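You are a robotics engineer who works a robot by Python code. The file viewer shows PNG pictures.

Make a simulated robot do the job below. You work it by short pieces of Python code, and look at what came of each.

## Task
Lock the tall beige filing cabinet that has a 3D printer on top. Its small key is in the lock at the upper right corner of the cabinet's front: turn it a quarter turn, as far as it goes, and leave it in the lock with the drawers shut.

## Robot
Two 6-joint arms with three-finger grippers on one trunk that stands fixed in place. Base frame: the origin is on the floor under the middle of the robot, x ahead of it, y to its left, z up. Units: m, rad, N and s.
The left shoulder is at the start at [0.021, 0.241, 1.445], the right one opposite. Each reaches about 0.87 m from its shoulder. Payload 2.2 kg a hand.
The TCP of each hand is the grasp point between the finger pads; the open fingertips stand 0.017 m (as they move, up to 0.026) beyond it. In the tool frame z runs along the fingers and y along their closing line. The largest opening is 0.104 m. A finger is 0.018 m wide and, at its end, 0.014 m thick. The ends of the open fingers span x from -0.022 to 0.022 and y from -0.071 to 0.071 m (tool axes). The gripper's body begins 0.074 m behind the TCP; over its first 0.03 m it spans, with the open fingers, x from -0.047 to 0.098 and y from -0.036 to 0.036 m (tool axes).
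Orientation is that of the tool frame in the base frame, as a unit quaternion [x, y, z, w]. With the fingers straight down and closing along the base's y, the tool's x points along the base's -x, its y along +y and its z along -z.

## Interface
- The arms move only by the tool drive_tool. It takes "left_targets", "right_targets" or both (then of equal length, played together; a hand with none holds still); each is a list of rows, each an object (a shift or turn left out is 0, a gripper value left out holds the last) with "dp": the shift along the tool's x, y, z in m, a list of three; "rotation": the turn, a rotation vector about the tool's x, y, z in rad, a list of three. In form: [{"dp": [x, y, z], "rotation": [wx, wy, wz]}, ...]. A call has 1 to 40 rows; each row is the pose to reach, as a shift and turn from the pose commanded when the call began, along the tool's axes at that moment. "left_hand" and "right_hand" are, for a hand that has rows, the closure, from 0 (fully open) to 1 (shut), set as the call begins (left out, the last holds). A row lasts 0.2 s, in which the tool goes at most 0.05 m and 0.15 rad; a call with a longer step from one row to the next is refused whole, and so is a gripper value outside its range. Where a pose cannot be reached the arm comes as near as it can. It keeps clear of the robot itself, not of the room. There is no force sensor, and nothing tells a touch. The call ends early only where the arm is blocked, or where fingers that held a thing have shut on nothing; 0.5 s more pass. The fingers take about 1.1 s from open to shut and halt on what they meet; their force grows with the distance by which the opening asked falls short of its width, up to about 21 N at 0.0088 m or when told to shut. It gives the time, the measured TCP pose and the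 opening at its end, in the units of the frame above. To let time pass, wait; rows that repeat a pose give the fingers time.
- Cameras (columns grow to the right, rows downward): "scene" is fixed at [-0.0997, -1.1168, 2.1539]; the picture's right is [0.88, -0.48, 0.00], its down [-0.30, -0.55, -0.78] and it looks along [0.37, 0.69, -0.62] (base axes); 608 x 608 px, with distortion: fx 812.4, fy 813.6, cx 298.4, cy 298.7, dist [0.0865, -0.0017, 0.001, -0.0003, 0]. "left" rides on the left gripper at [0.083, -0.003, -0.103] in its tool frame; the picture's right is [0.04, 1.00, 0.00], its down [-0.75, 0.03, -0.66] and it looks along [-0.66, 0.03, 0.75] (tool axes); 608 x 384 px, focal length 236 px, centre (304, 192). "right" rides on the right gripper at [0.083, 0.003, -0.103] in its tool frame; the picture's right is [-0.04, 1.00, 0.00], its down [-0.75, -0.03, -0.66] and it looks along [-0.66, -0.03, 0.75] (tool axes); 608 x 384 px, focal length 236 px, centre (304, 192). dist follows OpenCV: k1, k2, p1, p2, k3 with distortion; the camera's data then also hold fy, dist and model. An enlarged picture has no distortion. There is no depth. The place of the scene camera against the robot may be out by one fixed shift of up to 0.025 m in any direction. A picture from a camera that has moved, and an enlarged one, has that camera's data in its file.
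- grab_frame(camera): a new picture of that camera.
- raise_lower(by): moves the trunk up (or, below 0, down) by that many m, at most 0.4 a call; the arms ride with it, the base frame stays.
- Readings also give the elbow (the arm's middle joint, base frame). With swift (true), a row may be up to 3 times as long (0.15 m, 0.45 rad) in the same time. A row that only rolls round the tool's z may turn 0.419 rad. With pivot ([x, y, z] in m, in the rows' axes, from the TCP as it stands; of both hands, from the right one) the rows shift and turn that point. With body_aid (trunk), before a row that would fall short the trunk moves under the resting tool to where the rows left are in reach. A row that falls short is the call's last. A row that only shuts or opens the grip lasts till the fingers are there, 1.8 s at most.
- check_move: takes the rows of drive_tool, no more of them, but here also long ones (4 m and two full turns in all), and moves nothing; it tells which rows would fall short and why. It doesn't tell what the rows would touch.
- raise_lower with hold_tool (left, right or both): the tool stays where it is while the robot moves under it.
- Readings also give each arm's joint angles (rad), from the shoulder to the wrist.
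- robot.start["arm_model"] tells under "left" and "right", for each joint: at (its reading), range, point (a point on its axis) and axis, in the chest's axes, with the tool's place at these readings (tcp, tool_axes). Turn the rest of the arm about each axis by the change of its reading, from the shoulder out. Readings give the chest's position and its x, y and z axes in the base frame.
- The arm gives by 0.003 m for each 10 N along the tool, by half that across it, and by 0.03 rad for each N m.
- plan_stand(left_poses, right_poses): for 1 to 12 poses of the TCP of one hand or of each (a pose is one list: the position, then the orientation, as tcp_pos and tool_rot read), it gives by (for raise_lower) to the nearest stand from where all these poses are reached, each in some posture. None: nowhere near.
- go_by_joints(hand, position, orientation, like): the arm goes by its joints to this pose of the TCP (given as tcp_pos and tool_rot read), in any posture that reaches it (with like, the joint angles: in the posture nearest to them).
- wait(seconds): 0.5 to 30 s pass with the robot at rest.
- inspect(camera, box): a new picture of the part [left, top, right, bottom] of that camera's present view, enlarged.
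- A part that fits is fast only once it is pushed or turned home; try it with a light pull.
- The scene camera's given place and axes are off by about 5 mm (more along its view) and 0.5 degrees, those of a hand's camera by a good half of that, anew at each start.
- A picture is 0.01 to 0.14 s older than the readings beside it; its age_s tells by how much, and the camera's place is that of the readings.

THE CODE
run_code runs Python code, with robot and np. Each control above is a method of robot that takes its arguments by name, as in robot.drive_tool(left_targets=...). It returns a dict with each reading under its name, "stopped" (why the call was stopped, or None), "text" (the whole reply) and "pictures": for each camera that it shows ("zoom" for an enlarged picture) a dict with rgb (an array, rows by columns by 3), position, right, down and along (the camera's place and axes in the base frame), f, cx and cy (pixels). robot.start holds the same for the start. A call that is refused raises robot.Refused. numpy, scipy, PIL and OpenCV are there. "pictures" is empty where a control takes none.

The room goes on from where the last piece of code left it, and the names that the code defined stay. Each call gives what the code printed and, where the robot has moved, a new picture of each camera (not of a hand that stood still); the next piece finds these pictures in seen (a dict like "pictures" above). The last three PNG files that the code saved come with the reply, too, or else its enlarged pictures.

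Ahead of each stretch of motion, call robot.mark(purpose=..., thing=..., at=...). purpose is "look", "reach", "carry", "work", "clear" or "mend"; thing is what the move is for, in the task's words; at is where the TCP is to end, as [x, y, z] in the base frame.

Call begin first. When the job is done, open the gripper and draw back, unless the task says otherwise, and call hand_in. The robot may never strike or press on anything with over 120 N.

Request:
begin()

```text
The code runs in /workdir/runs/start0.
time_s: 0.0
left_tcp_pos: [0.2667, 0.3317, 1.4449]
left_tool_rot: [0.0, 1.0, 0.001, 0.0]
left_finger_gap: 0.1039
left_joint angles: [0.278, 2.56, 0.0, 2.264, 2.553, -1.26, 0.377]
left_elbow: [-0.025, 0.4286, 1.7308]
right_tcp_pos: [0.3999, -0.4856, 1.5445]
right_tool_rot: [0.0, 1.0, 0.001, 0.0]
right_finger_gap: 0.1038
right_joint angles: [-0.129, 2.546, 0.0, 1.377, 2.552, -1.6, -0.108]
right_elbow: [0.0912, -0.4334, 1.7218]
trunk travel left (down, up): [-0.637, 0.105]
chest position: [0.0012, 0.0004, 1.4456]
chest axes: [[1.0, 0.0, -0.0025], [0.0, 1.0, 0.0], [0.0025, 0.0, 1.0]]
at 0 s; pictures: scene, right, left
```

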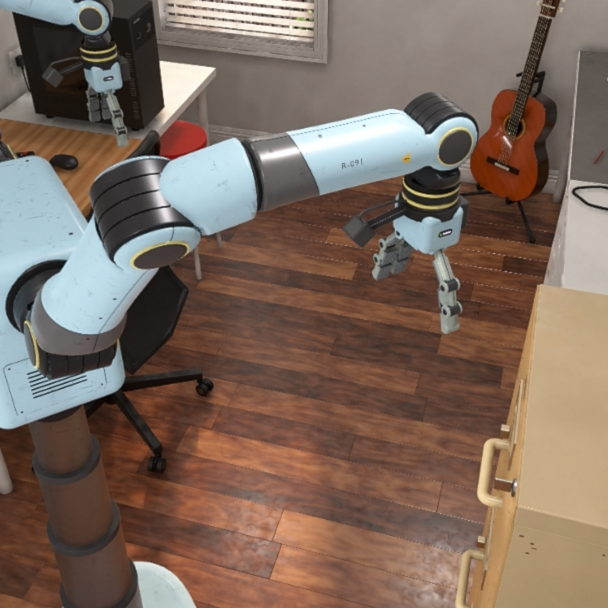

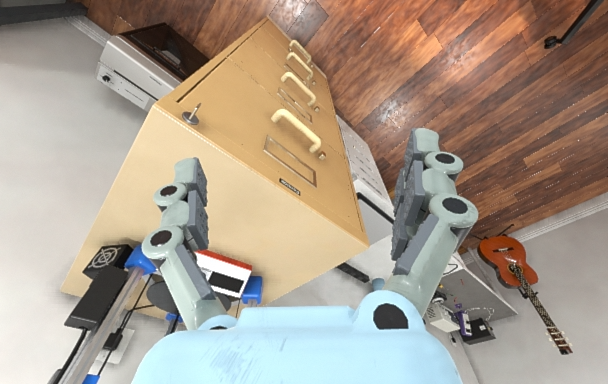

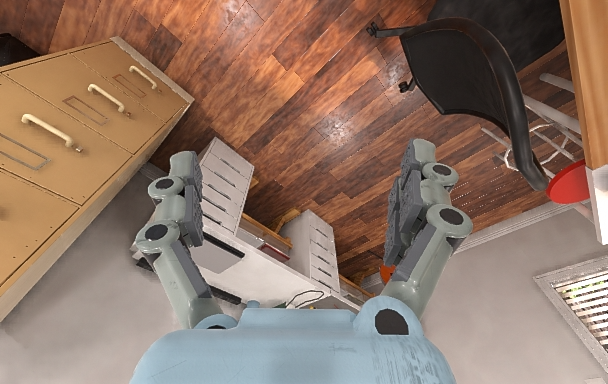

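```python
import json
from PIL import Image
s=robot.start
print(s.keys())
print(json.dumps(s['arm_model'],default=str))
for k,p in s['pictures'].items():
    print(k,{a:b for a,b in p.items() if a!='rgb'})
z1=robot.inspect(camera='scene',box=[470,450,550,530])
z2=robot.inspect(camera='right',box=[160,85,224,149])
for z in (z1,z2):
    print({a:b for a,b in z['pictures']['zoom'].items() if a!='rgb'}, z['pictures']['zoom']['rgb'].shape)
Image.fromarray(z1['pictures']['zoom']['rgb']).save('z1.png')
Image.fromarray(z2['pictures']['zoom']['rgb']).save('z2.png')
```

```text
dict_keys(['stopped', 'text', 'time_s', 'left_tcp_pos', 'left_tool_rot', 'left_finger_gap', 'left_joint angles', 'left_elbow', 'right_tcp_pos', 'right_tool_rot', 'right_finger_gap', 'right_joint angles', 'right_elbow', 'trunk travel left (down, up)', 'chest position', 'chest axes', 'pictures', 'arm_model'])
{"left": {"at": [0.27768, 2.56005, 0.0, 2.26369, 2.55377, -1.26065, 0.37734], "range": [[-1.15192, 2.96706], [-0.40143, 2.56563], [0.0, 0.0], [0.03491, 2.51327], [-2.86234, 2.86234], [-2.00713, 2.00713], [-3.00197, 3.00197]], "point": [[0.0197, 0.1702, 0.0002], [0.0197, 0.2412, 0.0002], [-0.0039, 0.2978, 0.083], [-0.0297, 0.4298, 0.2844], [0.0734, 0.407, 0.2779], [0.2644, 0.3314, 0.2128], [0.2645, 0.3314, 0.1578]], "axis": [[0.0, -1.0, 0.0], [0.9616, 0.0, 0.2744], [0.0, 0.0, 0.0], [0.1507, 0.8356, -0.5283], [-0.8863, 0.3509, 0.3022], [-0.3683, -0.9297, -0.0004], [-0.0031, 0.0008, 1.0]], "slides": [false, false, false, false, false, false, false], "tcp": [0.265, 0.3313, 0.0006], "tool_axes": [[-1.0, -0.0002, -0.0031], [-0.0002, 1.0, -0.0008], [0.0031, -0.0008, -1.0]]}, "right": {"at": [-0.12881, 2.54591, 0.0, 1.37654, 2.55132, -1.60099, -0.10856], "range": [[-1.15192, 2.96706], [-0.40143, 2.56563], [0.0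, 0.0], [0.03491, 2.51327], [-2.86234, 2.86234], [-2.00713, 2.00713], [-3.00197, 3.00197]], "point": [[0.0197, -0.1702, 0.0003], [0.0197, -0.2412, 0.0003], [0.0306, -0.2989, 0.0848], [0.0863, -0.4337, 0.2781], [0.1844, -0.4614, 0.3067], [0.3984, -0.4847, 0.3137], [0.3985, -0.4847, 0.2587]], "axis": [[0.0, -1.0, 0.0], [-0.9917, 0.0, 0.1282], [0.0, 0.0, 0.0], [0.0719, 0.8278, 0.5564], [0.9936, -0.1083, 0.0326], [-0.1083, -0.9941, -0.0002], [0.0025, -0.0001, -1.0]], "slides": [false, false, false, false, false, false, false], "tcp": [0.3989, -0.4848, 0.1015], "tool_axes": [[-1.0, -0.0001, -0.0025], [-0.0001, 1.0, -0.0001], [0.0025, -0.0001, -1.0]]}}
scene {'position': array([-0.0997, -1.1168,  2.1539]), 'right': array([ 0.878 , -0.4787,  0.    ]), 'down': array([-0.2976, -0.5458, -0.7833]), 'along': array([ 0.3749,  0.6877, -0.6217]), 'f': 812.4, 'cx': 298.4, 'cy': 298.7, 'fy': 813.6, 'dist': array([ 0.0865, -0.0017,  0.001 , -0.0003,  0.    ]), 'model': 'radial', 'age_s': 0.043}
right {'position': array([ 0.3183, -0.4811,  1.6494]), 'right': array([ 0.0406,  0.9992, -0.002 ]), 'down': array([ 0.7538, -0.0293,  0.6564]), 'along': array([ 0.6559, -0.0281, -0.7544]), 'f': 235.5, 'cx': 304.0, 'cy': 192.0, 'age_s': 0.033}
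left {'position': array([0.1832, 0.3284, 1.5467]), 'right': array([-0.0399,  0.9992, -0.0011]), 'down': array([0.7527, 0.0308, 0.6576]), 'along': array([ 0.6571,  0.0254, -0.7534]), 'f': 235.5, 'cx': 304.0, 'cy': 192.0, 'age_s': 0.047}
{'position': array([-0.0997, -1.1168,  2.1539]), 'right': array([ 0.878 , -0.4787,  0.    ]), 'down': array([-0.2976, -0.5458, -0.7833]), 'along': array([ 0.3749,  0.6877, -0.6217]), 'f': 6247.3, 'cx': -1305.7, 'cy': -1148.3, 'age_s': 0.043} (608, 608, 3)
{'position': array([ 0.3183, -0.4811,  1.6494]), 'right': array([ 0.0406,  0.9992, -0.002 ]), 'down': array([ 0.7538, -0.0293,  0.6564]), 'along': array([ 0.6559, -0.0281, -0.7544]), 'f': 1412.8, 'cx': 976.0, 'cy': 642.0, 'age_s': 0.033} (384, 608, 3)
at 0 s; pictures: z1.png, z2.png
```

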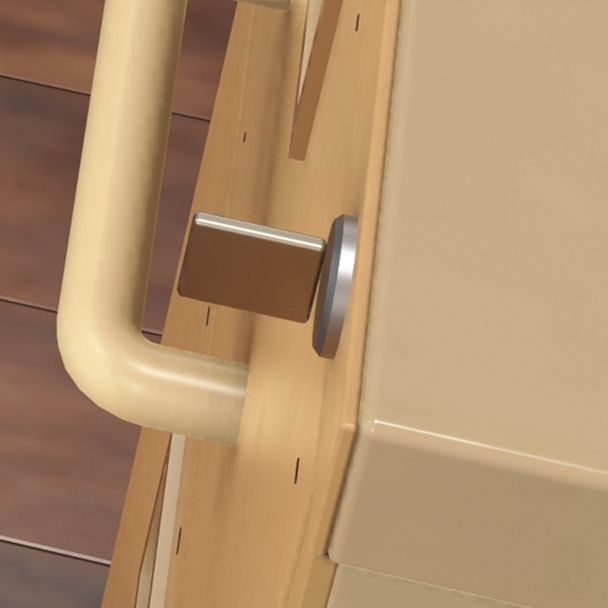

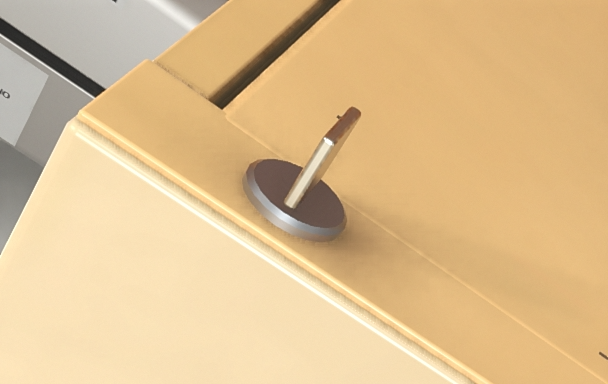

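```python
import cv2
from scipy.spatial.transform import Rotation as R
np.set_printoptions(precision=4,suppress=True)
def ray(p,u,v):
    if 'dist' in p:
        K=np.array([[p['f'],0,p['cx']],[0,p['fy'],p['cy']],[0,0,1]])
        x,y=cv2.undistortPoints(np.array([[[u,v]]],float),K,np.array(p['dist']))[0,0]
    else:
        x=(u-p['cx'])/p['f'];y=(v-p['cy'])/p['f']
    d=x*np.array(p['right'])+y*np.array(p['down'])+np.array(p['along'])
    return np.array(p['position']),d/np.linalg.norm(d)
def tri(*rs):
    A=np.zeros((3,3));b=np.zeros(3)
    for o,d in rs:
        M=np.eye(3)-np.outer(d,d);A+=M;b+=M@o
    P=np.linalg.solve(A,b)
    return P,[np.linalg.norm(np.cross(P-o,d)) for o,d in rs]
def onz(r,z):
    o,d=r;return o+d*(z-o[2])/d[2]
def proj(p,P):
    q=np.array(P)-p['position']
    return np.array([p['cx']+p['f']*q@p['right']/(q@p['along']),p['cy']+p['f']*q@p['down']/(q@p['along'])])
Z1=z1['pictures']['zoom'];Z2=z2['pictures']['zoom']
S0=s['pictures']['scene'];R0=s['pictures']['right'];L0=s['pictures']['left']
for n,a,b in [('key top outer',(197,215),(328,141)),('key top inner',(326,241),(290,205)),('key bot outer',(181,291),(356,109)),('corner',(372,424),(74,128)),('disc',(329,286),(298,195))]:
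    print(n,tri(ray(Z1,*a),ray(Z2,*b)))
print('far corner',tri(ray(S0,540,285),ray(R0,368,246)))
z3=robot.inspect(camera='right',box=[140,0,400,270])
z4=robot.inspect(camera='scene',box=[400,260,608,608])
z5=robot.inspect(camera='left',box=[0,20,220,320])
for i,z in enumerate((z3,z4,z5)):
    Image.fromarray(z['pictures']['zoom']['rgb']).save(f'z{i+3}.png')
```

```text
key top outer (array([ 0.4443, -0.6406,  1.3215]), [np.float64(0.002875357566328686), np.float64(0.0028753575663288443)])
key top inner (array([ 0.4596, -0.6554,  1.3214]), [np.float64(0.0029483607806604895), np.float64(0.0029483607806603464)])
key bot outer (array([ 0.4443, -0.6407,  1.3016]), [np.float64(0.003057575900195194), np.float64(0.0030575759001948495)])
corner (array([ 0.4354, -0.693 ,  1.331 ]), [np.float64(0.0028622963519945206), np.float64(0.002862296351994526)])
disc (array([ 0.4609, -0.6575,  1.3115]), [np.float64(0.002594244008261307), np.float64(0.0025942440082615597)])
far corner (array([ 0.782 , -0.3505,  1.3151]), [np.float64(0.0005114754531584043), np.float64(0.0005114754531586358)])
at 0 s; pictures: z3.png, z4.png, z5.png
```

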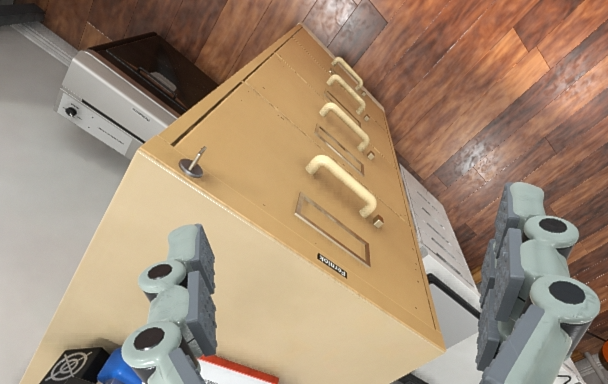

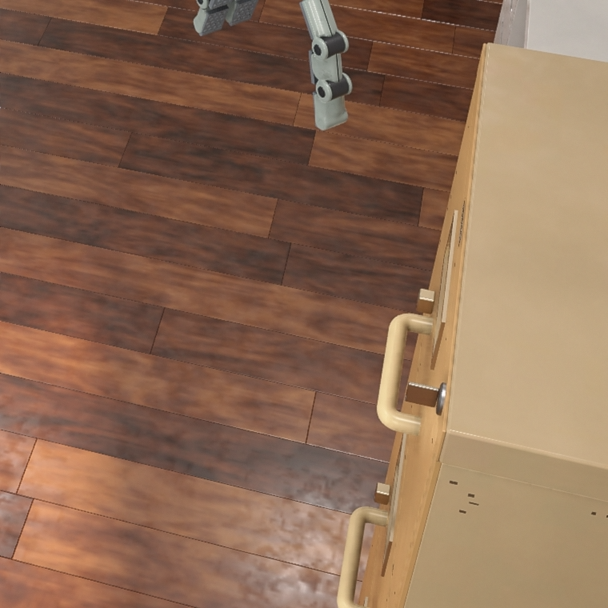

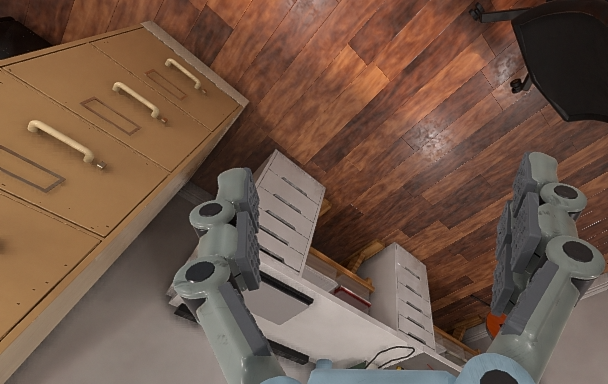

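```python
for nm,P,a,b in [('scene',z4['pictures']['zoom'],(447,430),(489,44)),('right',z3['pictures']['zoom'],(137,153),(443,351))]:
    A=onz(ray(P,*a),1.33);B=onz(ray(P,*b),1.33);print(nm,A,B,np.degrees(np.arctan2(*(B-A)[[1,0]])),np.linalg.norm(B-A))
A=onz(ray(R0,154,104),1.33);B=onz(ray(R0,60,291),1.33);print(A,B,np.degrees(np.arctan2(*(B-A)[[1,0]])))
A=onz(ray(z4['pictures']['zoom'],447,430),1.33);B=onz(ray(z4['pictures']['zoom'],607,466),1.33);print(A,B,np.degrees(np.arctan2(*(B-A)[[1,0]])))
M=s['arm_model']['right']
chest=np.array(s['chest position']);CA=np.array(s['chest axes']).T
def fk(q,chest=chest):
    T=np.eye(4);pts=[]
    for i in range(7):
        ax=np.array(M['axis'][i]);pt=np.array(M['point'][i])
        pts.append(chest+CA@(T[:3,:3]@pt+T[:3,3]))
        if np.linalg.norm(ax)<.1: continue
        Ri=R.from_rotvec(ax/np.linalg.norm(ax)*(q[i]-M['at'][i])).as_matrix()
        Ti=np.eye(4);Ti[:3,:3]=Ri;Ti[:3,3]=pt-Ri@pt
        T=T@Ti
    p=T[:3,:3]@np.array(M['tcp'])+T[:3,3]
    Rm=T[:3,:3]@np.array(M['tool_axes']).T
    return chest+CA@p,CA@Rm,pts
from scipy.optimize import least_squares
lo=np.array(M['range'])[:,0];hi=np.array(M['range'])[:,1];idx=[0,1,3,4,5,6]
def ik(p,Rm,q0,chest=chest):
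    def f(x):
        q=np.zeros(7);q[idx]=x
        a,b,_=fk(q,chest)
        return np.r_[a-p,0.3*R.from_matrix(b@Rm.T).as_rotvec()]
    r=least_squares(f,np.clip(np.array(q0)[idx],lo[idx]+1e-4,hi[idx]-1e-4),bounds=(lo[idx],hi[idx]))
    q=np.zeros(7);q[idx]=r.x
    return q,np.linalg.norm(r.fun)
def frame(z,x):
    z=np.array(z,float);z/=np.linalg.norm(z);x=np.array(x,float);x-=z*(x@z);x/=np.linalg.norm(x)
    return np.c_[x,np.cross(z,x),z]
K=np.array([0.452,-0.648,1.3115]);nin=np.array([1,-1,0])/2**.5
rng=np.random.default_rng(0)
for up in (1,-1):
    Rm=frame(nin,[0,0,up])
    for back in (0,0.08):
        sols=[]
        for t in range(40):
            q,e=ik(K-back*nin,Rm,rng.uniform(lo,hi))
            if e<1e-4 and not any(np.abs(q-x).max()<.01 for x in sols): sols.append(q)
        for q in sols: print(up,back,q,fk(q)[2][3])
```

```text
scene [ 0.4382 -0.6911  1.33  ] [ 0.7666 -0.365   1.33  ] 44.80577963797053 0.462791455663833
right [ 0.4344 -0.6944  1.33  ] [ 0.765  -0.3563  1.33  ] 45.656479693519856 0.4728674114440243
[ 0.4297 -0.6902  1.33  ] [ 0.9423 -1.2023  1.33  ] -44.97479849324284
[ 0.4382 -0.6911  1.33  ] [ 0.5142 -0.7668  1.33  ] -44.859246601335535
at 0 s; pictures: none, as the robot has not moved
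```

```python
print(fk(M['at'])[:2])
for up in (1,-1):
    Rm=frame(nin,[0,0,up])
    for back in (0,0.08):
        sols=[]
        for t in range(30):
            q,e=ik(K-back*nin,Rm,rng.uniform(lo,hi))
            if not any(np.abs(q-x[0]).max()<.02 for x in sols): sols.append((q,e))
        sols.sort(key=lambda x:x[1])
        for q,e in sols[:4]: print(up,back,q,round(e,4),fk(q)[2][3])
    print(robot.plan_stand(right_poses=[list(K-b*nin)+list(R.from_matrix(Rm).as_quat()) for b in (0,0.08)])['text'])
```

```text
(array([ 0.4004, -0.4844,  1.5461]), array([[-1.    , -0.0001,  0.    ],
       [-0.0001,  1.    , -0.0001],
       [ 0.    , -0.0001, -1.    ]]))
1 0 [-0.447   1.5707  0.      1.973  -0.3302 -1.2938 -1.1366] 0.0204 [ 0.0483 -0.5839  1.4326]
1 0 [-0.4469  1.5705  0.      1.9727  2.8112  1.2935  2.0049] 0.0204 [ 0.0483 -0.5839  1.4326]
1 0 [-0.7828  2.259   0.      1.9368 -2.8623  1.4787  2.5252] 0.0827 [ 0.1965 -0.5058  1.5785]
1 0 [ 0.897   0.6898  0.      0.0349  0.3324  0.8508 -3.002 ] 0.2415 [ 0.2464 -0.4592  1.304 ]
1 0.08 [-0.5394  1.5707  0.      2.2246 -0.3764 -1.5934 -1.1485] 0.0382 [ 0.047  -0.5839  1.4301]
1 0.08 [-0.5394  1.5704  0.      2.2244  2.765   1.5931  1.993 ] 0.0382 [ 0.0469 -0.5839  1.4301]
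1 0.08 [-0.805   2.2961  0.      2.2256 -2.8623  1.7907  2.6424] 0.0824 [ 0.2064 -0.4976  1.5813]
1 0.08 [-1.148   2.5656  0.      2.1944 -2.6863  2.0071 -3.002 ] 0.1344 [ 0.296  -0.4277  1.5356]
by: 0.1
-1 0 [-0.4468  1.5707  0.      1.9732 -0.3301 -1.2938  2.0048] 0.0203 [ 0.0483 -0.5839  1.4326]
-1 0 [-0.4468  1.5705  0.      1.9729  2.8114  1.2934 -1.1369] 0.0203 [ 0.0483 -0.5839  1.4326]
-1 0 [-0.783   2.2593  0.      1.9367 -2.8623  1.4786 -0.616 ] 0.0826 [ 0.1966 -0.5057  1.5785]
-1 0 [-1.1519  2.4294  0.      1.8755  0.2333 -1.7698 -3.002 ] 0.1603 [ 0.2707 -0.465   1.5231]
-1 0.08 [-0.5392  1.5707  0.      2.2247 -0.3762 -1.5932  1.9929] 0.0381 [ 0.047  -0.5839  1.4301]
-1 0.08 [-0.5392  1.5704  0.      2.2245  2.7651  1.5929 -1.1489] 0.0381 [ 0.0469 -0.5839  1.4301]
-1 0.08 [-0.805   2.2963  0.      2.2255 -2.8623  1.7904 -0.499 ] 0.0823 [ 0.2064 -0.4975  1.5813]
-1 0.08 [-1.148   2.5656  0.      2.1943  0.455  -2.0071 -3.002 ] 0.1343 [ 0.296  -0.4277  1.5356]
by: 0.1
at 0 s; pictures: scene
```

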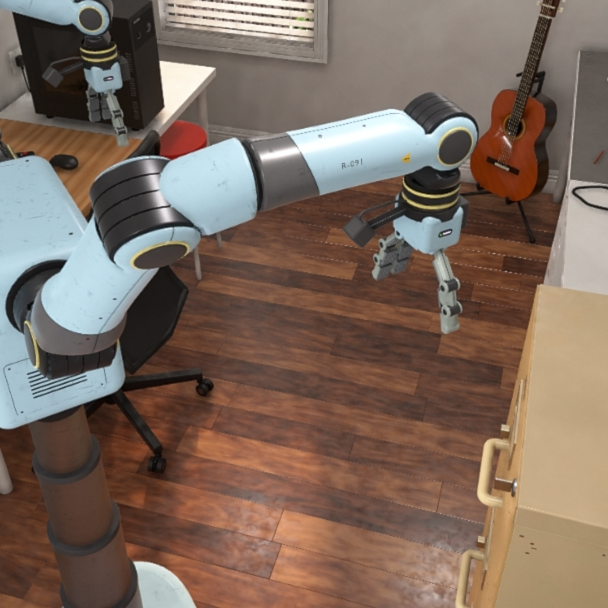

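```python
for dz in (0.1,-0.35,-0.4,-0.5):
  ch=chest+[0,0,dz]
  for up in (-1,):
    Rm=frame(nin,[0,0,up])
    for back in (0,0.05,0.1):
        sols=[]
        for t in range(25):
            q,e=ik(K-back*nin,Rm,rng.uniform(lo,hi),ch)
            if not any(np.abs(q-x[0]).max()<.02 for x in sols): sols.append((q,e))
        sols.sort(key=lambda x:x[1])
        for q,e in sols[:4]:
            if e<0.02: print(dz,up,back,q,round(e,4),fk(q,ch)[2][3])
```

```text
0.1 -1 0 [-0.3411  1.1148  0.      1.8458  2.4917  1.0508 -1.3247] 0.0 [-0.0013 -0.5489  1.3933]
0.1 -1 0 [-0.3407  1.1143  0.      1.8459 -0.6499 -1.0509  1.8163] 0.0 [-0.0013 -0.5488  1.3932]
0.1 -1 0.05 [-0.5211  1.2237  0.      2.0108 -0.6499 -1.243   1.9233] 0.0 [-0.0111 -0.5635  1.4296]
0.1 -1 0.05 [-0.5217  1.2244  0.      2.0106  2.4918  1.243  -1.2175] 0.0 [-0.011  -0.5636  1.4298]
0.1 -1 0.1 [-0.6779  1.309   0.      2.1582 -0.6673 -1.4276  2.0002] 0.0 [-0.0113 -0.5722  1.4577]
0.1 -1 0.1 [-0.6787  1.3103  0.      2.158   2.4746  1.428  -1.1402] 0.0 [-0.0111 -0.5724  1.458 ]
-0.35 -1 0 [ 0.3836  1.9263  0.      1.8845 -2.5579  1.1062 -1.8591] 0.0 [ 0.0047 -0.5625  1.218 ]
-0.35 -1 0 [ 0.383   1.9272  0.      1.8845  0.5841 -1.1061  1.2834] 0.0 [ 0.0047 -0.5624  1.2183]
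-0.35 -1 0 [ 0.9302  1.2143  0.      1.8845  0.2904 -1.4327  0.5849] 0.0 [ 0.135  -0.5624  1.0484]
-0.35 -1 0.05 [ 0.6271  1.7103  0.      2.0506  0.5466 -1.3572  1.073 ] 0.0 [ 0.0177 -0.5806  1.1524]
-0.35 -1 0.05 [ 0.8179  1.4311  0.      2.0506  0.4253 -1.4972  0.8069] 0.0 [ 0.0765 -0.5806  1.0853]
-0.35 -1 0.05 [ 0.6286  1.7077  0.      2.0506 -2.5962  1.3582 -2.0711] 0.0 [ 0.0181 -0.5807  1.1517]
-0.35 -1 0.1 [ 0.8002  1.5707  0.      2.1915  0.5312 -1.5888  0.9493] 0.0043 [ 0.0421 -0.5839  1.1176]
-0.35 -1 0.1 [ 0.8002  1.5704  0.      2.1915 -2.6108  1.5889 -2.1926] 0.0044 [ 0.0422 -0.5839  1.1176]
-0.4 -1 0 [ 0.3007  2.1583  0.      1.7744  0.7552 -0.969   1.3497] 0.0 [-0.006  -0.5264  1.2366]
-0.4 -1 0 [ 0.3011  2.1577  0.      1.7744 -2.3867  0.969  -1.7924] 0.0 [-0.006  -0.5265  1.2364]
-0.4 -1 0 [ 1.218   0.9831  0.      1.7744  0.1606 -1.5235  0.2899] 0.0 [ 0.2098 -0.5264  1.0083]
-0.4 -1 0 [ 1.1545  1.0873  0.      1.7995 -2.8623  1.4827 -2.7816] 0.0149 [ 0.179  -0.5446  1.0088]
-0.4 -1 0.05 [ 1.1993  1.0344  0.      1.9375  0.207  -1.6687  0.347 ] 0.0 [ 0.1952 -0.5358  1.0102]
-0.4 -1 0.05 [ 0.4537  2.1071  0.      1.9375  0.7682 -1.1236  1.2988] 0.0 [-0.0282 -0.5357  1.2169]
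-0.4 -1 0.05 [ 0.4541  2.1063  0.      1.9376 -2.3738  1.1238 -1.8435] 0.0 [-0.0282 -0.5359  1.2167]
-0.4 -1 0.05 [ 1.1598  1.1042  0.      1.9505 -2.8623  1.6387 -2.7387] 0.0076 [ 0.1745 -0.5473  1.0118]
-0.4 -1 0.1 [ 1.2237  1.0505  0.      2.0817  0.2346 -1.824   0.3697] 0.0 [ 0.1916 -0.5385  1.0161]
-0.4 -1 0.1 [ 0.5827  2.091   0.      2.0817  0.8089 -1.2556  1.2774] 0.0 [-0.0472 -0.5385  1.2052]
-0.4 -1 0.1 [ 0.5831  2.09    0.      2.0818 -2.3331  1.256  -1.8649] 0.0 [-0.0471 -0.5387  1.2049]
-0.5 -1 0 [ 0.1864  2.446   0.      1.483   1.1348 -0.762   1.2027] 0.0 [ 0.0026 -0.4607  1.2104]
-0.5 -1 0 [ 0.1866  2.4456  0.      1.4832 -2.0071  0.762  -1.939 ] 0.0 [ 0.0025 -0.4608  1.2103]
-0.5 -1 0 [ 1.6489  0.6955  0.      1.4831 -0.0913 -1.5372 -0.0455] 0.0 [ 0.2813 -0.4607  0.9962]
-0.5 -1 0.05 [ 0.3233  2.4529  0.      1.6483  1.1255 -0.8666  1.2258] 0.0 [-0.0338 -0.4588  1.2069]
-0.5 -1 0.05 [ 0.3236  2.4525  0.      1.6485 -2.0165  0.8666 -1.916 ] 0.0 [-0.0339 -0.459   1.2068]
-0.5 -1 0.05 [ 1.6392  0.6886  0.      1.6484 -0.0985 -1.695  -0.0543] 0.0 [ 0.2832 -0.4589  0.9937]
-0.5 -1 0.1 [ 1.6587  0.6584  0.      1.788  -0.1337 -1.8468 -0.0893] 0.0 [ 0.2887 -0.4508  0.9994]
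-0.5 -1 0.1 [ 0.4433  2.4826  0.      1.7881 -1.9857  0.9489 -1.8998] 0.0 [-0.0674 -0.4509  1.2042]
-0.5 -1 0.1 [ 0.4431  2.4831  0.      1.7879  1.1563 -0.9488  1.242 ] 0.0 [-0.0674 -0.4507  1.2043]
-0.5 -1 0.1 [1.6931 0.5719 0.     1.7547 2.8623 1.8484 3.001 ] 0.0199 [ 0.3037 -0.4265  1.0106]
at 0 s; pictures: none, as the robot has not moved
```

```python
ch=chest+[0,0,0.1]
p0,Rm0,_=fk(M['at'])
qa,e=ik(p0,Rm0,M['at'],ch);print(qa,e)
Rg=frame(nin,[0,0,-1])
face=np.array([0.4635,-0.660,1.3115])
qb,e=ik(K-0.10*nin,Rg,[-0.68,1.31,0,2.16,2.47,1.43,-1.14],ch);print(qb,e)
for q0 in (qa,np.array(M['at'])):
  for t in np.linspace(0,1,11):
    p,Rm,pts=fk(q0+(qb-q0)*t,ch)
    tips=[p+Rm@np.array([a,b,0.02]) for a in(-.022,.022) for b in (-.071,.071)]
    print(round(t,1),p,Rm[:,2],'clear',round(min((face-x)@nin for x in tips),3),'elbow',pts[3])
z6=robot.inspect(camera='scene',box=[335,190,485,340])
z7=robot.inspect(camera='right',box=[360,115,500,275])
z8=robot.inspect(camera='right',box=[120,145,250,285])
for i,z in enumerate((z6,z7,z8)):
    Image.fromarray(z['pictures']['zoom']['rgb']).save(f'z{i+6}.png')
```

```text
[-0.1291  2.3894  0.      1.6245  2.3837 -1.4003  0.0373] 6.750679863573337e-09
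[-0.6787  1.3103  0.      2.158   2.4746  1.428  -1.1402] 1.9072905995727034e-12
0.0 [ 0.4004 -0.4844  1.5461] [ 0.     -0.0001 -1.    ] clear 0.103 elbow [ 0.0839 -0.4752  1.7903]
0.1 [ 0.4444 -0.47    1.4924] [ 0.188   0.1325 -0.9732] clear 0.078 elbow [ 0.0923 -0.5008  1.7602]
0.2 [ 0.4816 -0.4534  1.4507] [ 0.3727  0.2503 -0.8936] clear 0.06 elbow [ 0.0969 -0.5234  1.7275]
0.3 [ 0.5111 -0.44    1.4205] [ 0.5489  0.3287 -0.7686] clear 0.047 elbow [ 0.0976 -0.5428  1.6928]
0.4 [ 0.532  -0.4345  1.3998] [ 0.7097  0.3477 -0.6128] clear 0.035 elbow [ 0.094  -0.5586  1.657 ]
0.5 [ 0.5428 -0.4397  1.3856] [ 0.8451  0.2958 -0.4454] clear 0.024 elbow [ 0.0862 -0.5707  1.6207]
0.6 [ 0.5416 -0.4564  1.3743] [ 0.9424  0.1718 -0.2871] clear 0.016 elbow [ 0.0742 -0.5789  1.5847]
0.7 [ 0.5262 -0.4829  1.3625] [ 0.9877 -0.0141 -0.1557] clear 0.014 elbow [ 0.0581 -0.5832  1.5497]
0.8 [ 0.4947 -0.5156  1.3482] [ 0.9683 -0.2419 -0.0632] clear 0.025 elbow [ 0.0382 -0.5836  1.5165]
0.9 [ 0.4463 -0.5491  1.3308] [ 0.8753 -0.4834 -0.0131] clear 0.051 elbow [ 0.015  -0.5799  1.4858]
1.0 [ 0.3813 -0.5773  1.3115] [ 0.7071 -0.7071 -0.    ] clear 0.097 elbow [-0.0111 -0.5724  1.458 ]
0.0 [ 0.4004 -0.4844  1.6461] [ 0.     -0.0001 -1.    ] clear 0.103 elbow [ 0.0882 -0.4333  1.8235]
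0.1 [ 0.4522 -0.4913  1.5781] [ 0.1818  0.0925 -0.979 ] clear 0.057 elbow [ 0.0986 -0.4668  1.7939]
0.2 [ 0.4949 -0.4901  1.5184] [ 0.3624  0.1813 -0.9142] clear 0.024 elbow [ 0.105  -0.4969  1.7603]
0.3 [ 0.5275 -0.4855  1.469 ] [ 0.5359  0.2459 -0.8077] clear 0.003 elbow [ 0.1069 -0.5231  1.7235]
0.4 [ 0.5491 -0.4821  1.4302] [ 0.695   0.2665 -0.6678] clear -0.011 elbow [ 0.1041 -0.545   1.6844]
0.5 [ 0.5589 -0.4838  1.4008] [ 0.83    0.2287 -0.5087] clear -0.018 elbow [ 0.0963 -0.5623  1.6441]
0.6 [ 0.5553 -0.4929  1.3785] [ 0.9289  0.1255 -0.3483] clear -0.019 elbow [ 0.0835 -0.5746  1.6035]
0.7 [ 0.5368 -0.5098  1.3606] [ 0.978  -0.0393 -0.2051] clear -0.012 elbow [ 0.066  -0.5818  1.5637]
0.8 [ 0.5021 -0.5325  1.3442] [ 0.9634 -0.2509 -0.0947] clear 0.008 elbow [ 0.044  -0.5839  1.5256]
0.9 [ 0.4501 -0.5569  1.3279] [ 0.8745 -0.4843 -0.0262] clear 0.043 elbow [ 0.0181 -0.5807  1.4901]
1.0 [ 0.3813 -0.5773  1.3115] [ 0.7071 -0.7071 -0.    ] clear 0.097 elbow [-0.0111 -0.5724  1.458 ]
at 0 s; pictures: z6.png, z7.png, z8.png
```

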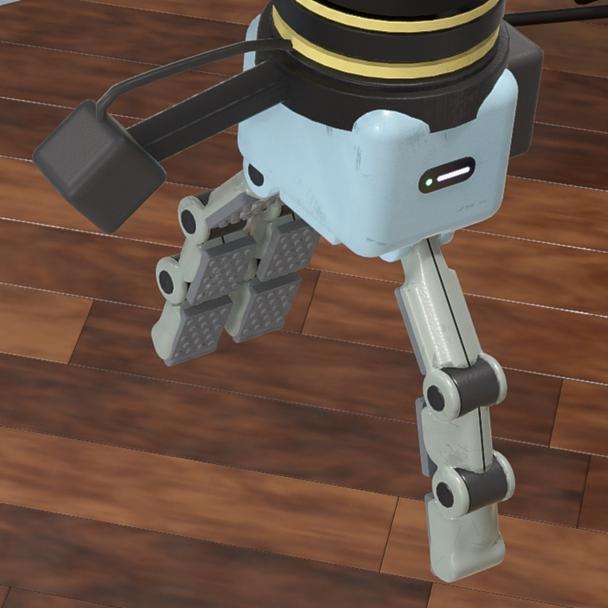

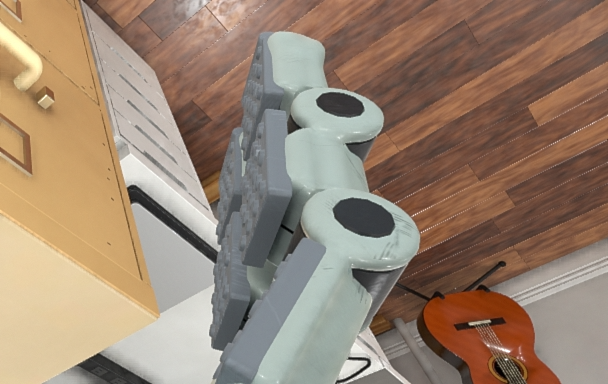

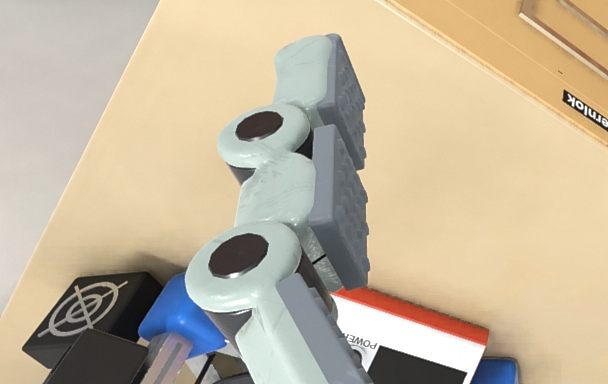

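```python
robot.mark(purpose='reach',thing='key of the filing cabinet',at=[0.3999,-0.4856,1.5445])
r=robot.raise_lower(by=0.1,hold_tool='right')
print(r['text'])
```

```text
time_s: 2.1
left_tcp_pos: [0.2665, 0.3313, 1.5445]
left_tool_rot: [0.0, 1.0, 0.001, 0.0]
left_finger_gap: 0.1039
left_joint angles: [0.271, 2.564, 0.0, 2.26, 2.557, -1.258, 0.374]
left_elbow: [-0.0279, 0.4274, 1.8276]
right_tcp_pos: [0.3998, -0.4852, 1.5443]
right_tool_rot: [0.0, 1.0, 0.001, 0.0]
right_finger_gap: 0.1038
right_joint angles: [-0.134, 2.393, 0.0, 1.623, 2.386, -1.4, 0.037]
right_elbow: [0.0832, -0.4738, 1.787]
trunk travel left (down, up): [-0.737, 0.005]
chest position: [0.0014, -0.0003, 1.545]
chest axes: [[1.0, 0.0, 0.0004], [0.0, 1.0, 0.0], [-0.0004, 0.0, 1.0]]
at 2 s; pictures: scene, left
```

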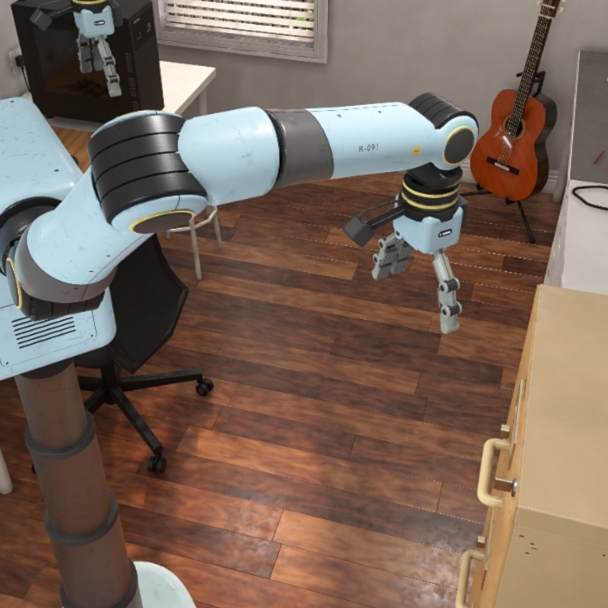

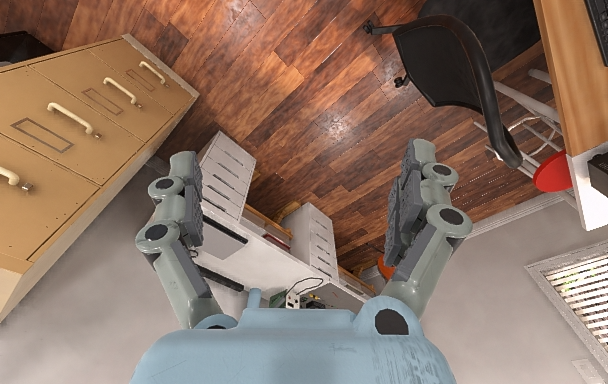

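```python
ch=np.array(r['chest position']);CA=np.array(r['chest axes']).T
qa=np.array(r['right_joint angles'])
pc=np.array(r['right_tcp_pos']);Rc=R.from_quat(r['right_tool_rot']).as_matrix()
print(fk(qa,ch)[0]-pc)
Ppre=K-0.085*nin
qb,e=ik(Ppre,Rg,[-0.68,1.31,0,2.16,2.47,1.43,-1.14],ch);print(qb,e)
def path(x,ts):
    c1=np.zeros(7);c2=np.zeros(7);c1[idx]=x[:6];c2[idx]=x[6:]
    return [qa+(qb-qa)*t+c1*np.sin(np.pi*t)+c2*np.sin(2*np.pi*t) for t in ts]
ts=np.linspace(0,1,17)
def clr(p,Rm):
    return min((face-(p+Rm@np.array([a,b,0.024])))@nin for a in(-.022,.022) for b in (-.05,.05))
def cost(x):
    qs=path(x,ts);F=[fk(q,ch) for q in qs];res=[]
    for i in range(len(ts)-1):
        res+=list((F[i+1][0]-F[i][0])*5)
        res+=list(R.from_matrix(F[i+1][1]@F[i][1].T).as_rotvec())
        res+=list((qs[i+1]-qs[i])*np.array([.4,.4,0,.4,1,.4,1]))
        res.append(20*max(0,0.06-clr(F[i][0],F[i][1])))
        res+=list(10*np.maximum(0,qs[i]-(hi-0.15))[idx])
    return np.array(res)
sol=least_squares(cost,np.zeros(12))
for q in path(sol.x,ts):
    p,Rm,pts=fk(q,ch);print(q,p,Rm[:,2],round(clr(p,Rm),3))
```

```text
[0.0012 0.0004 0.0017]
[-0.6403  1.2936  0.      2.1186  2.4847  1.3794 -1.1565] 1.711232112222199e-14
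[-0.134  2.393  0.     1.623  2.386 -1.4    0.037] [ 0.401  -0.4848  1.546 ] [-0.0007 -0.0015 -1.    ] 0.117
[-0.1642  2.3281  0.      1.6327  2.3978 -1.2699 -0.0115] [ 0.424  -0.482   1.5178] [ 0.0919  0.0789 -0.9926] 0.102
[-0.1978  2.2625  0.      1.6463  2.4098 -1.1322 -0.0629] [ 0.4461 -0.4776  1.4898] [ 0.1862  0.1561 -0.97  ] 0.089
[-0.2374  2.1957  0.      1.6672  2.4223 -0.9806 -0.1196] [ 0.4672 -0.4713  1.4608] [ 0.2831  0.2278 -0.9316] 0.077
[-0.2847  2.1273  0.      1.6977  2.4353 -0.8108 -0.1834] [ 0.4863 -0.4629  1.4305] [ 0.3832  0.29   -0.877 ] 0.069
[-0.3396  2.0573  0.      1.7383  2.4485 -0.6215 -0.255 ] [ 0.5022 -0.4533  1.3998] [ 0.4865  0.3363 -0.8063] 0.063
[-0.4006  1.9858  0.      1.7881  2.4616 -0.4144 -0.3342] [ 0.5135 -0.4442  1.3703] [ 0.5919  0.3583 -0.722 ] 0.06
[-0.4648  1.9132  0.      1.8445  2.4742 -0.1943 -0.4198] [ 0.5192 -0.438   1.3442] [ 0.6959  0.3472 -0.6286] 0.06
[-0.528   1.84    0.      1.9039  2.4855  0.0321 -0.5097] [ 0.5188 -0.4371  1.3229] [ 0.7924  0.2971 -0.5328] 0.06
[-0.5858  1.7669  0.      1.962   2.4948  0.2569 -0.6016] [ 0.5125 -0.4431  1.3075] [ 0.8732  0.2077 -0.4408] 0.06
[-0.634   1.6946  0.      2.0146  2.5017  0.4722 -0.6928] [ 0.5013 -0.456   1.2979] [ 0.9302  0.0861 -0.3567] 0.06
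[-0.6689  1.6237  0.      2.0583  2.5056  0.6714 -0.7813] [ 0.4864 -0.4747  1.2938] [ 0.958  -0.0557 -0.2812] 0.06
[-0.6888  1.5545  0.      2.0907  2.5063  0.8501 -0.8654] [ 0.4692 -0.497   1.294 ] [ 0.9555 -0.2043 -0.2127] 0.06
[-0.6933  1.4872  0.      2.1111  2.5041  1.0071 -0.9443] [ 0.4509 -0.521   1.2974] [ 0.9252 -0.3486 -0.1498] 0.062
[-0.6843  1.4216  0.      2.1206  2.4992  1.1441 -1.0183] [ 0.4322 -0.545   1.3025] [ 0.8715 -0.4818 -0.0921] 0.065
[-0.665   1.3572  0.      2.1218  2.4925  1.2658 -1.0884] [ 0.4129 -0.5677  1.3077] [ 0.798  -0.6012 -0.0412] 0.069
[-0.6403  1.2936  0.      2.1186  2.4847  1.3794 -1.1565] [ 0.3919 -0.5879  1.3115] [ 0.7071 -0.7071 -0.    ] 0.078
at 2 s; pictures: none, as the robot has not moved
```

```python
def rows(poses,p0,R0_):
    return [{'dp':(R0_.T@(p-p0)).tolist(),'rotation':R.from_matrix(R0_.T@Rm).as_rotvec().tolist()} for p,Rm in poses]
def Rz(a): return R.from_rotvec([0,0,a]).as_matrix()
N=18
tt=np.linspace(0,1,N+1)[1:]
e0=pc-fk(qa,ch)[0]
poses=[(fk(q,ch)[0]+e0*(1-t),R.from_matrix(fk(q,ch)[1]).as_matrix()) for q,t in zip(path(sol.x,tt),tt)]
poses[-1]=(Ppre,Rg)
print(max(R.from_matrix(a[1].T@b[1]).magnitude() for a,b in zip(poses,poses[1:])))
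rv=R.from_matrix(Rc.T@Rg).as_rotvec()
straight=[(pc+(Ppre-pc)*t,Rc@R.from_rotvec(rv*t).as_matrix()) for t in np.linspace(0,1,15)[1:]]
Pg=K-0.017*nin
for nm,ps in (('joint',poses),('straight',straight)):
  for sg in (1,-1):
    ex=[(Ppre+(Pg-Ppre)*t,Rg) for t in (.5,1)]+[(Pg,Rg@Rz(sg*a)) for a in np.linspace(0,1.62,12)[1:]]
    print(nm,sg,robot.check_move(right_targets=rows(ps+ex,pc,Rc))['text'])
```

```text
0.1460592727101581
joint 1 every row is in reach
joint -1 every row is in reach
straight 1 right hand would fall short: row 4, 5, 6, 7, 8, 9, 10, 11, 12, 13, 14, 15, 16, 17, 18, 19, 20, 21, 22, 23, 24, 25, 26, 27 (row 4: the arm can't take that pose from this posture; short by 0.006 m and 0.035 rad; another posture of the arm reaches the last pose; with body_aid the robot looks for a place from which the rows are in reach)
straight -1 right hand would fall short: row 4, 5, 6, 7, 8, 9, 10, 11, 12, 13, 14, 15, 16, 17, 18, 19, 20, 21, 22, 23, 24, 25, 26, 27 (row 4: the arm can't take that pose from this posture; short by 0.006 m and 0.035 rad; another posture of the arm reaches the last pose; with body_aid the robot looks for a place from which the rows are in reach)
at 2 s; pictures: scene
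```

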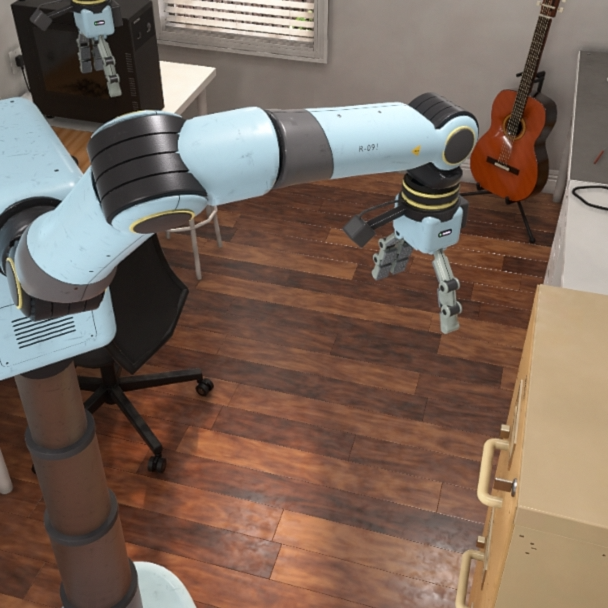

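```python
robot.mark(purpose='reach',thing='key of the filing cabinet',at=Ppre.tolist())
r=robot.drive_tool(right_targets=rows(poses,pc,Rc),right_hand=0.7)
print(r['text'])
cmd=(Ppre.copy(),Rg.copy())
def meas(r): return np.array(r['right_tcp_pos']),R.from_quat(r['right_tool_rot']).as_matrix()
pm,Rm_=meas(r);print(pm-Ppre,R.from_matrix(Rg.T@Rm_).as_rotvec())
```

```text
time_s: 4.9
left_tcp_pos: [0.2661, 0.3315, 1.5446]
left_tool_rot: [0.0, 1.0, 0.0, 0.0]
left_finger_gap: 0.1039
left_joint angles: [0.272, 2.56, 0.0, 2.264, 2.553, -1.258, 0.377]
left_elbow: [-0.0292, 0.4328, 1.8284]
right_tcp_pos: [0.4968, -0.4631, 1.2987]
right_tool_rot: [0.063, 0.812, 0.07, 0.576]
right_finger_gap: 0.031
right_joint angles: [-0.592, 1.593, 0.0, 2.028, 2.567, 0.49, -0.853]
right_elbow: [0.0504, -0.5835, 1.5335]
right hand out of reach, approached as far as the arm can: row 12 (row 12: the arm can't take that pose from this posture; short by 0.009 m and 0.052 rad)
right joints allow a turn about the tool's z of: [4.189, -2.269]
trunk travel left (down, up): [-0.737, 0.005]
chest position: [-0.001, 0.0007, 1.5451]
chest axes: [[1.0, 0.0001, 0.0005], [-0.0001, 1.0, 0.0], [-0.0005, 0.0, 1.0]]
[ 0.1049  0.1248 -0.0128] [-0.7854  0.3929  0.0476]
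at 5 s; pictures: scene, right
```

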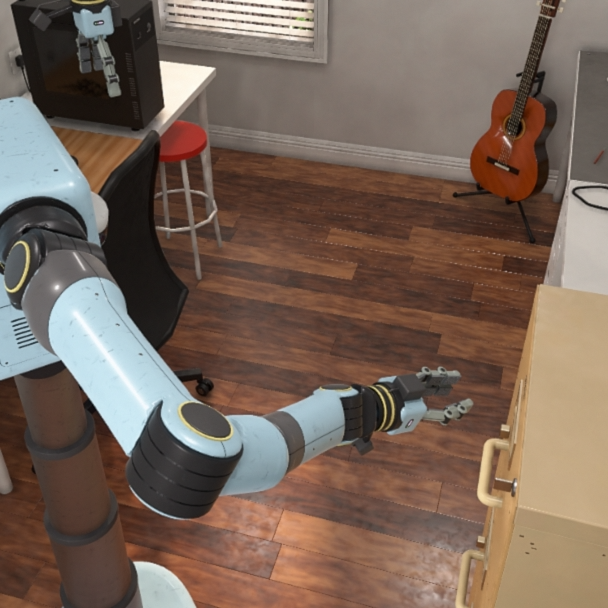

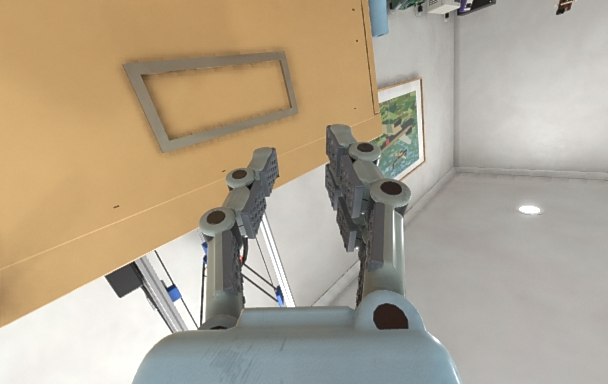

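```python
ch=np.array(r['chest position']);CA=np.array(r['chest axes']).T
qn=np.array(r['right_joint angles']);pc,Rc=meas(r)
a,b,_=fk(qn,ch);print(a-pc,R.from_matrix(Rc.T@b).as_rotvec())
print('row12',poses[11][0]-pc,R.from_matrix(Rc.T@poses[11][1]).as_rotvec())
print(robot.check_move(right_targets=[{'dp':[0,0,0]}])['text'])
rv=R.from_matrix(Rc.T@Rg).as_rotvec()
st=[(pc+(Ppre-pc)*t,Rc@R.from_rotvec(rv*t).as_matrix()) for t in np.linspace(0,1,8)[1:]]
q=qn.copy();q[1]=1.5
for p,Rm in st:
    q,e=ik(p,Rm,q,ch);print(q,round(e,4),round(clr(p,Rm),3))
for sg in (1,-1):
    ex=[(Ppre+(Pg-Ppre)*t,Rg) for t in (.5,1)]+[(Pg,Rg@Rz(sg*a)) for a in np.linspace(0,1.62,12)[1:]]
    print(sg,robot.check_move(right_targets=rows(st+ex,pc,Rc))['text'])
```

```text
[-0.0024  0.0007 -0.0013] [0.0003 0.0002 0.0023]
row12 [-0.0055 -0.005  -0.0047] [ 0.0432 -0.0311  0.0042]
every row is in reach
[-0.6141  1.5705  0.      2.0631  2.6021  0.6544 -0.923 ] 0.0059 0.059
[-0.658   1.5705  0.      2.0964  2.5965  0.8321 -0.9311] 0.009 0.06
[-0.6981  1.5705  0.      2.1207  2.5903  0.9962 -0.9339] 0.0091 0.062
[-0.7336  1.5705  0.      2.1354  2.5866  1.1454 -0.9326] 0.0069 0.065
[-0.764   1.5705  0.      2.141   2.5871  1.2808 -0.9279] 0.0032 0.069
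[-0.7003  1.4293  0.      2.1347  2.5474  1.3279 -1.0508] 0.0 0.073
[-0.6238  1.2766  0.      2.1113  2.4817  1.3637 -1.1729] 0.0 0.078
1 right hand would fall short: row 1, 2, 3, 4, 5, 6, 7, 8, 9, 10 (row 1: the arm can't take that pose from this posture; short by 0.022 m and 0.122 rad; another posture of the arm reaches the last pose; with body_aid the robot looks for a place from which the rows are in reach)
-1 right hand would fall short: row 1, 2, 3, 4, 5, 6, 7, 8, 9, 10, 11 (row 1: the arm can't take that pose from this posture; short by 0.022 m and 0.122 rad; another posture of the arm reaches the last pose; with body_aid the robot looks for a place from which the rows are in reach)
at 5 s; pictures: scene
```

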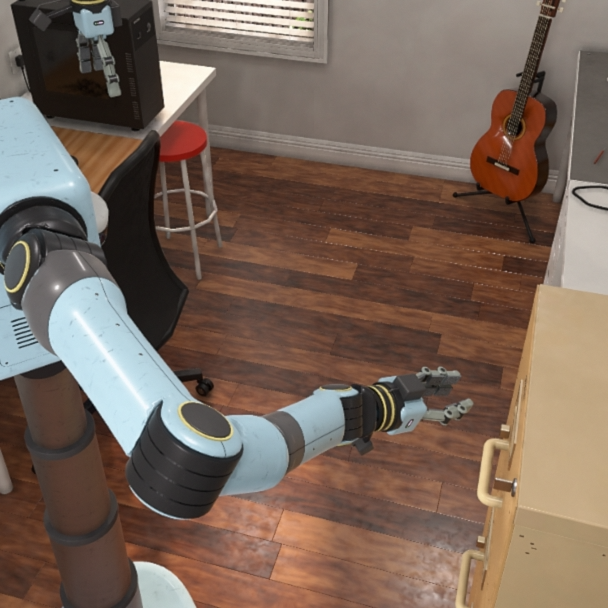

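```python
qb,e=ik(Ppre,Rg,[-0.62,1.28,0,2.11,2.48,1.36,-1.17],ch)
for t in np.linspace(0,1,9):
    q=qn+(qb-qn)*t;p,Rm,_=fk(q,ch);print(q,p,round(clr(p,Rm),3))
```

```text
[-0.592  1.593  0.     2.028  2.567  0.49  -0.853] [ 0.4944 -0.4624  1.2974] 0.061
[-0.596   1.5534  0.      2.0384  2.5563  0.5992 -0.893 ] [ 0.491  -0.4791  1.3005] 0.053
[-0.6     1.5139  0.      2.0488  2.5457  0.7084 -0.933 ] [ 0.4848 -0.4962  1.3035] 0.048
[-0.6039  1.4743  0.      2.0592  2.535   0.8176 -0.973 ] [ 0.476  -0.5133  1.3061] 0.046
[-0.6079  1.4348  0.      2.0696  2.5243  0.9268 -1.0129] [ 0.4644 -0.5301  1.3083] 0.046
[-0.6119  1.3952  0.      2.08    2.5137  1.036  -1.0529] [ 0.45   -0.5463  1.3101] 0.049
[-0.6159  1.3557  0.      2.0905  2.503   1.1452 -1.0929] [ 0.4331 -0.5615  1.3112] 0.056
[-0.6198  1.3161  0.      2.1009  2.4923  1.2545 -1.1329] [ 0.4137 -0.5755  1.3117] 0.065
[-0.6238  1.2766  0.      2.1113  2.4817  1.3637 -1.1729] [ 0.3919 -0.5879  1.3115] 0.078
at 5 s; pictures: none, as the robot has not moved
```

```python
robot.mark(purpose='reach',thing='key of the filing cabinet',at=Ppre.tolist())
r=robot.go_by_joints(hand='right',position=Ppre.tolist(),orientation=R.from_matrix(Rg).as_quat().tolist(),like=qb.tolist())
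print(r['text'])
pm,Rm_=meas(r);print(pm-Ppre,R.from_matrix(Rg.T@Rm_).as_rotvec())
```

```text
time_s: 6.5
left_tcp_pos: [0.2662, 0.3316, 1.5446]
left_tool_rot: [0.0, 1.0, 0.001, 0.0]
left_finger_gap: 0.1039
left_joint angles: [0.272, 2.56, 0.0, 2.262, 2.553, -1.26, 0.377]
left_elbow: [-0.0298, 0.4307, 1.829]
right_tcp_pos: [0.3921, -0.587, 1.3107]
right_tool_rot: [0.268, 0.654, -0.268, 0.654]
right_finger_gap: 0.031
right_joint angles: [-0.635, 1.288, 0.0, 2.115, 2.48, 1.368, -1.159]
right_elbow: [-0.0142, -0.5713, 1.451]
trunk travel left (down, up): [-0.737, 0.005]
chest position: [-0.0009, 0.0007, 1.5448]
chest axes: [[1.0, 0.0, 0.0004], [0.0, 1.0, 0.0], [-0.0004, 0.0, 1.0]]
[ 0.0002  0.0009 -0.0008] [-0.0076  0.      0.    ]
at 7 s; pictures: scene, right
```

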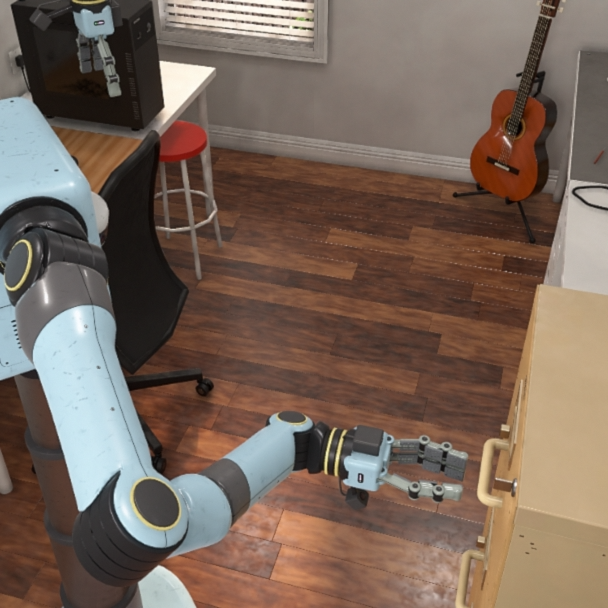

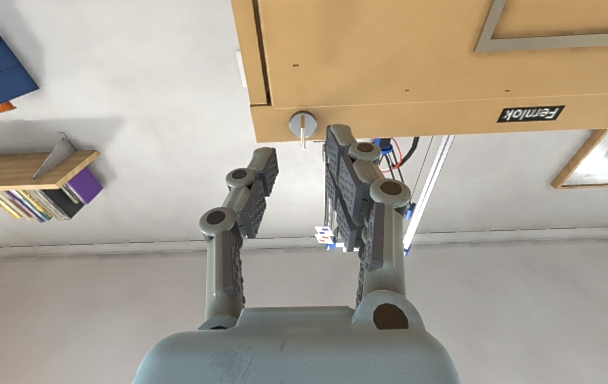

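```python
def zoom(cam,box,name):
    z=robot.inspect(camera=cam,box=box)['pictures']['zoom']
    Image.fromarray(z['rgb']).save(name+'.png')
    return z
A1=zoom('right',[272,100,336,164],'a1')
A2=zoom('scene',[425,425,530,530],'a2')
A3=zoom('right',[230,100,390,260],'a3')
for z in (A1,A2,A3): print({a:b for a,b in z.items() if a!='rgb'})
P1,Rm1=meas(r)
```

```text
{'position': array([ 0.3229, -0.5139,  1.2293]), 'right': array([0.7027, 0.7102, 0.0435]), 'down': array([-0.4907,  0.4393,  0.7525]), 'along': array([ 0.5153, -0.55  ,  0.6572]), 'f': 1412.8, 'cx': 304.0, 'cy': 552.0, 'age_s': 0.04}
{'position': array([-0.0997, -1.1168,  2.1539]), 'right': array([ 0.878 , -0.4787,  0.    ]), 'down': array([-0.2976, -0.5458, -0.7833]), 'along': array([ 0.3749,  0.6877, -0.6217]), 'f': 4742.6, 'cx': -732.3, 'cy': -728.1, 'age_s': 0.051}
{'position': array([ 0.3229, -0.5139,  1.2293]), 'right': array([0.7027, 0.7102, 0.0435]), 'down': array([-0.4907,  0.4393,  0.7525]), 'along': array([ 0.5153, -0.55  ,  0.6572]), 'f': 565.1, 'cx': 289.6, 'cy': 220.8, 'age_s': 0.04}
at 7 s; pictures: a1.png, a2.png, a3.png
```

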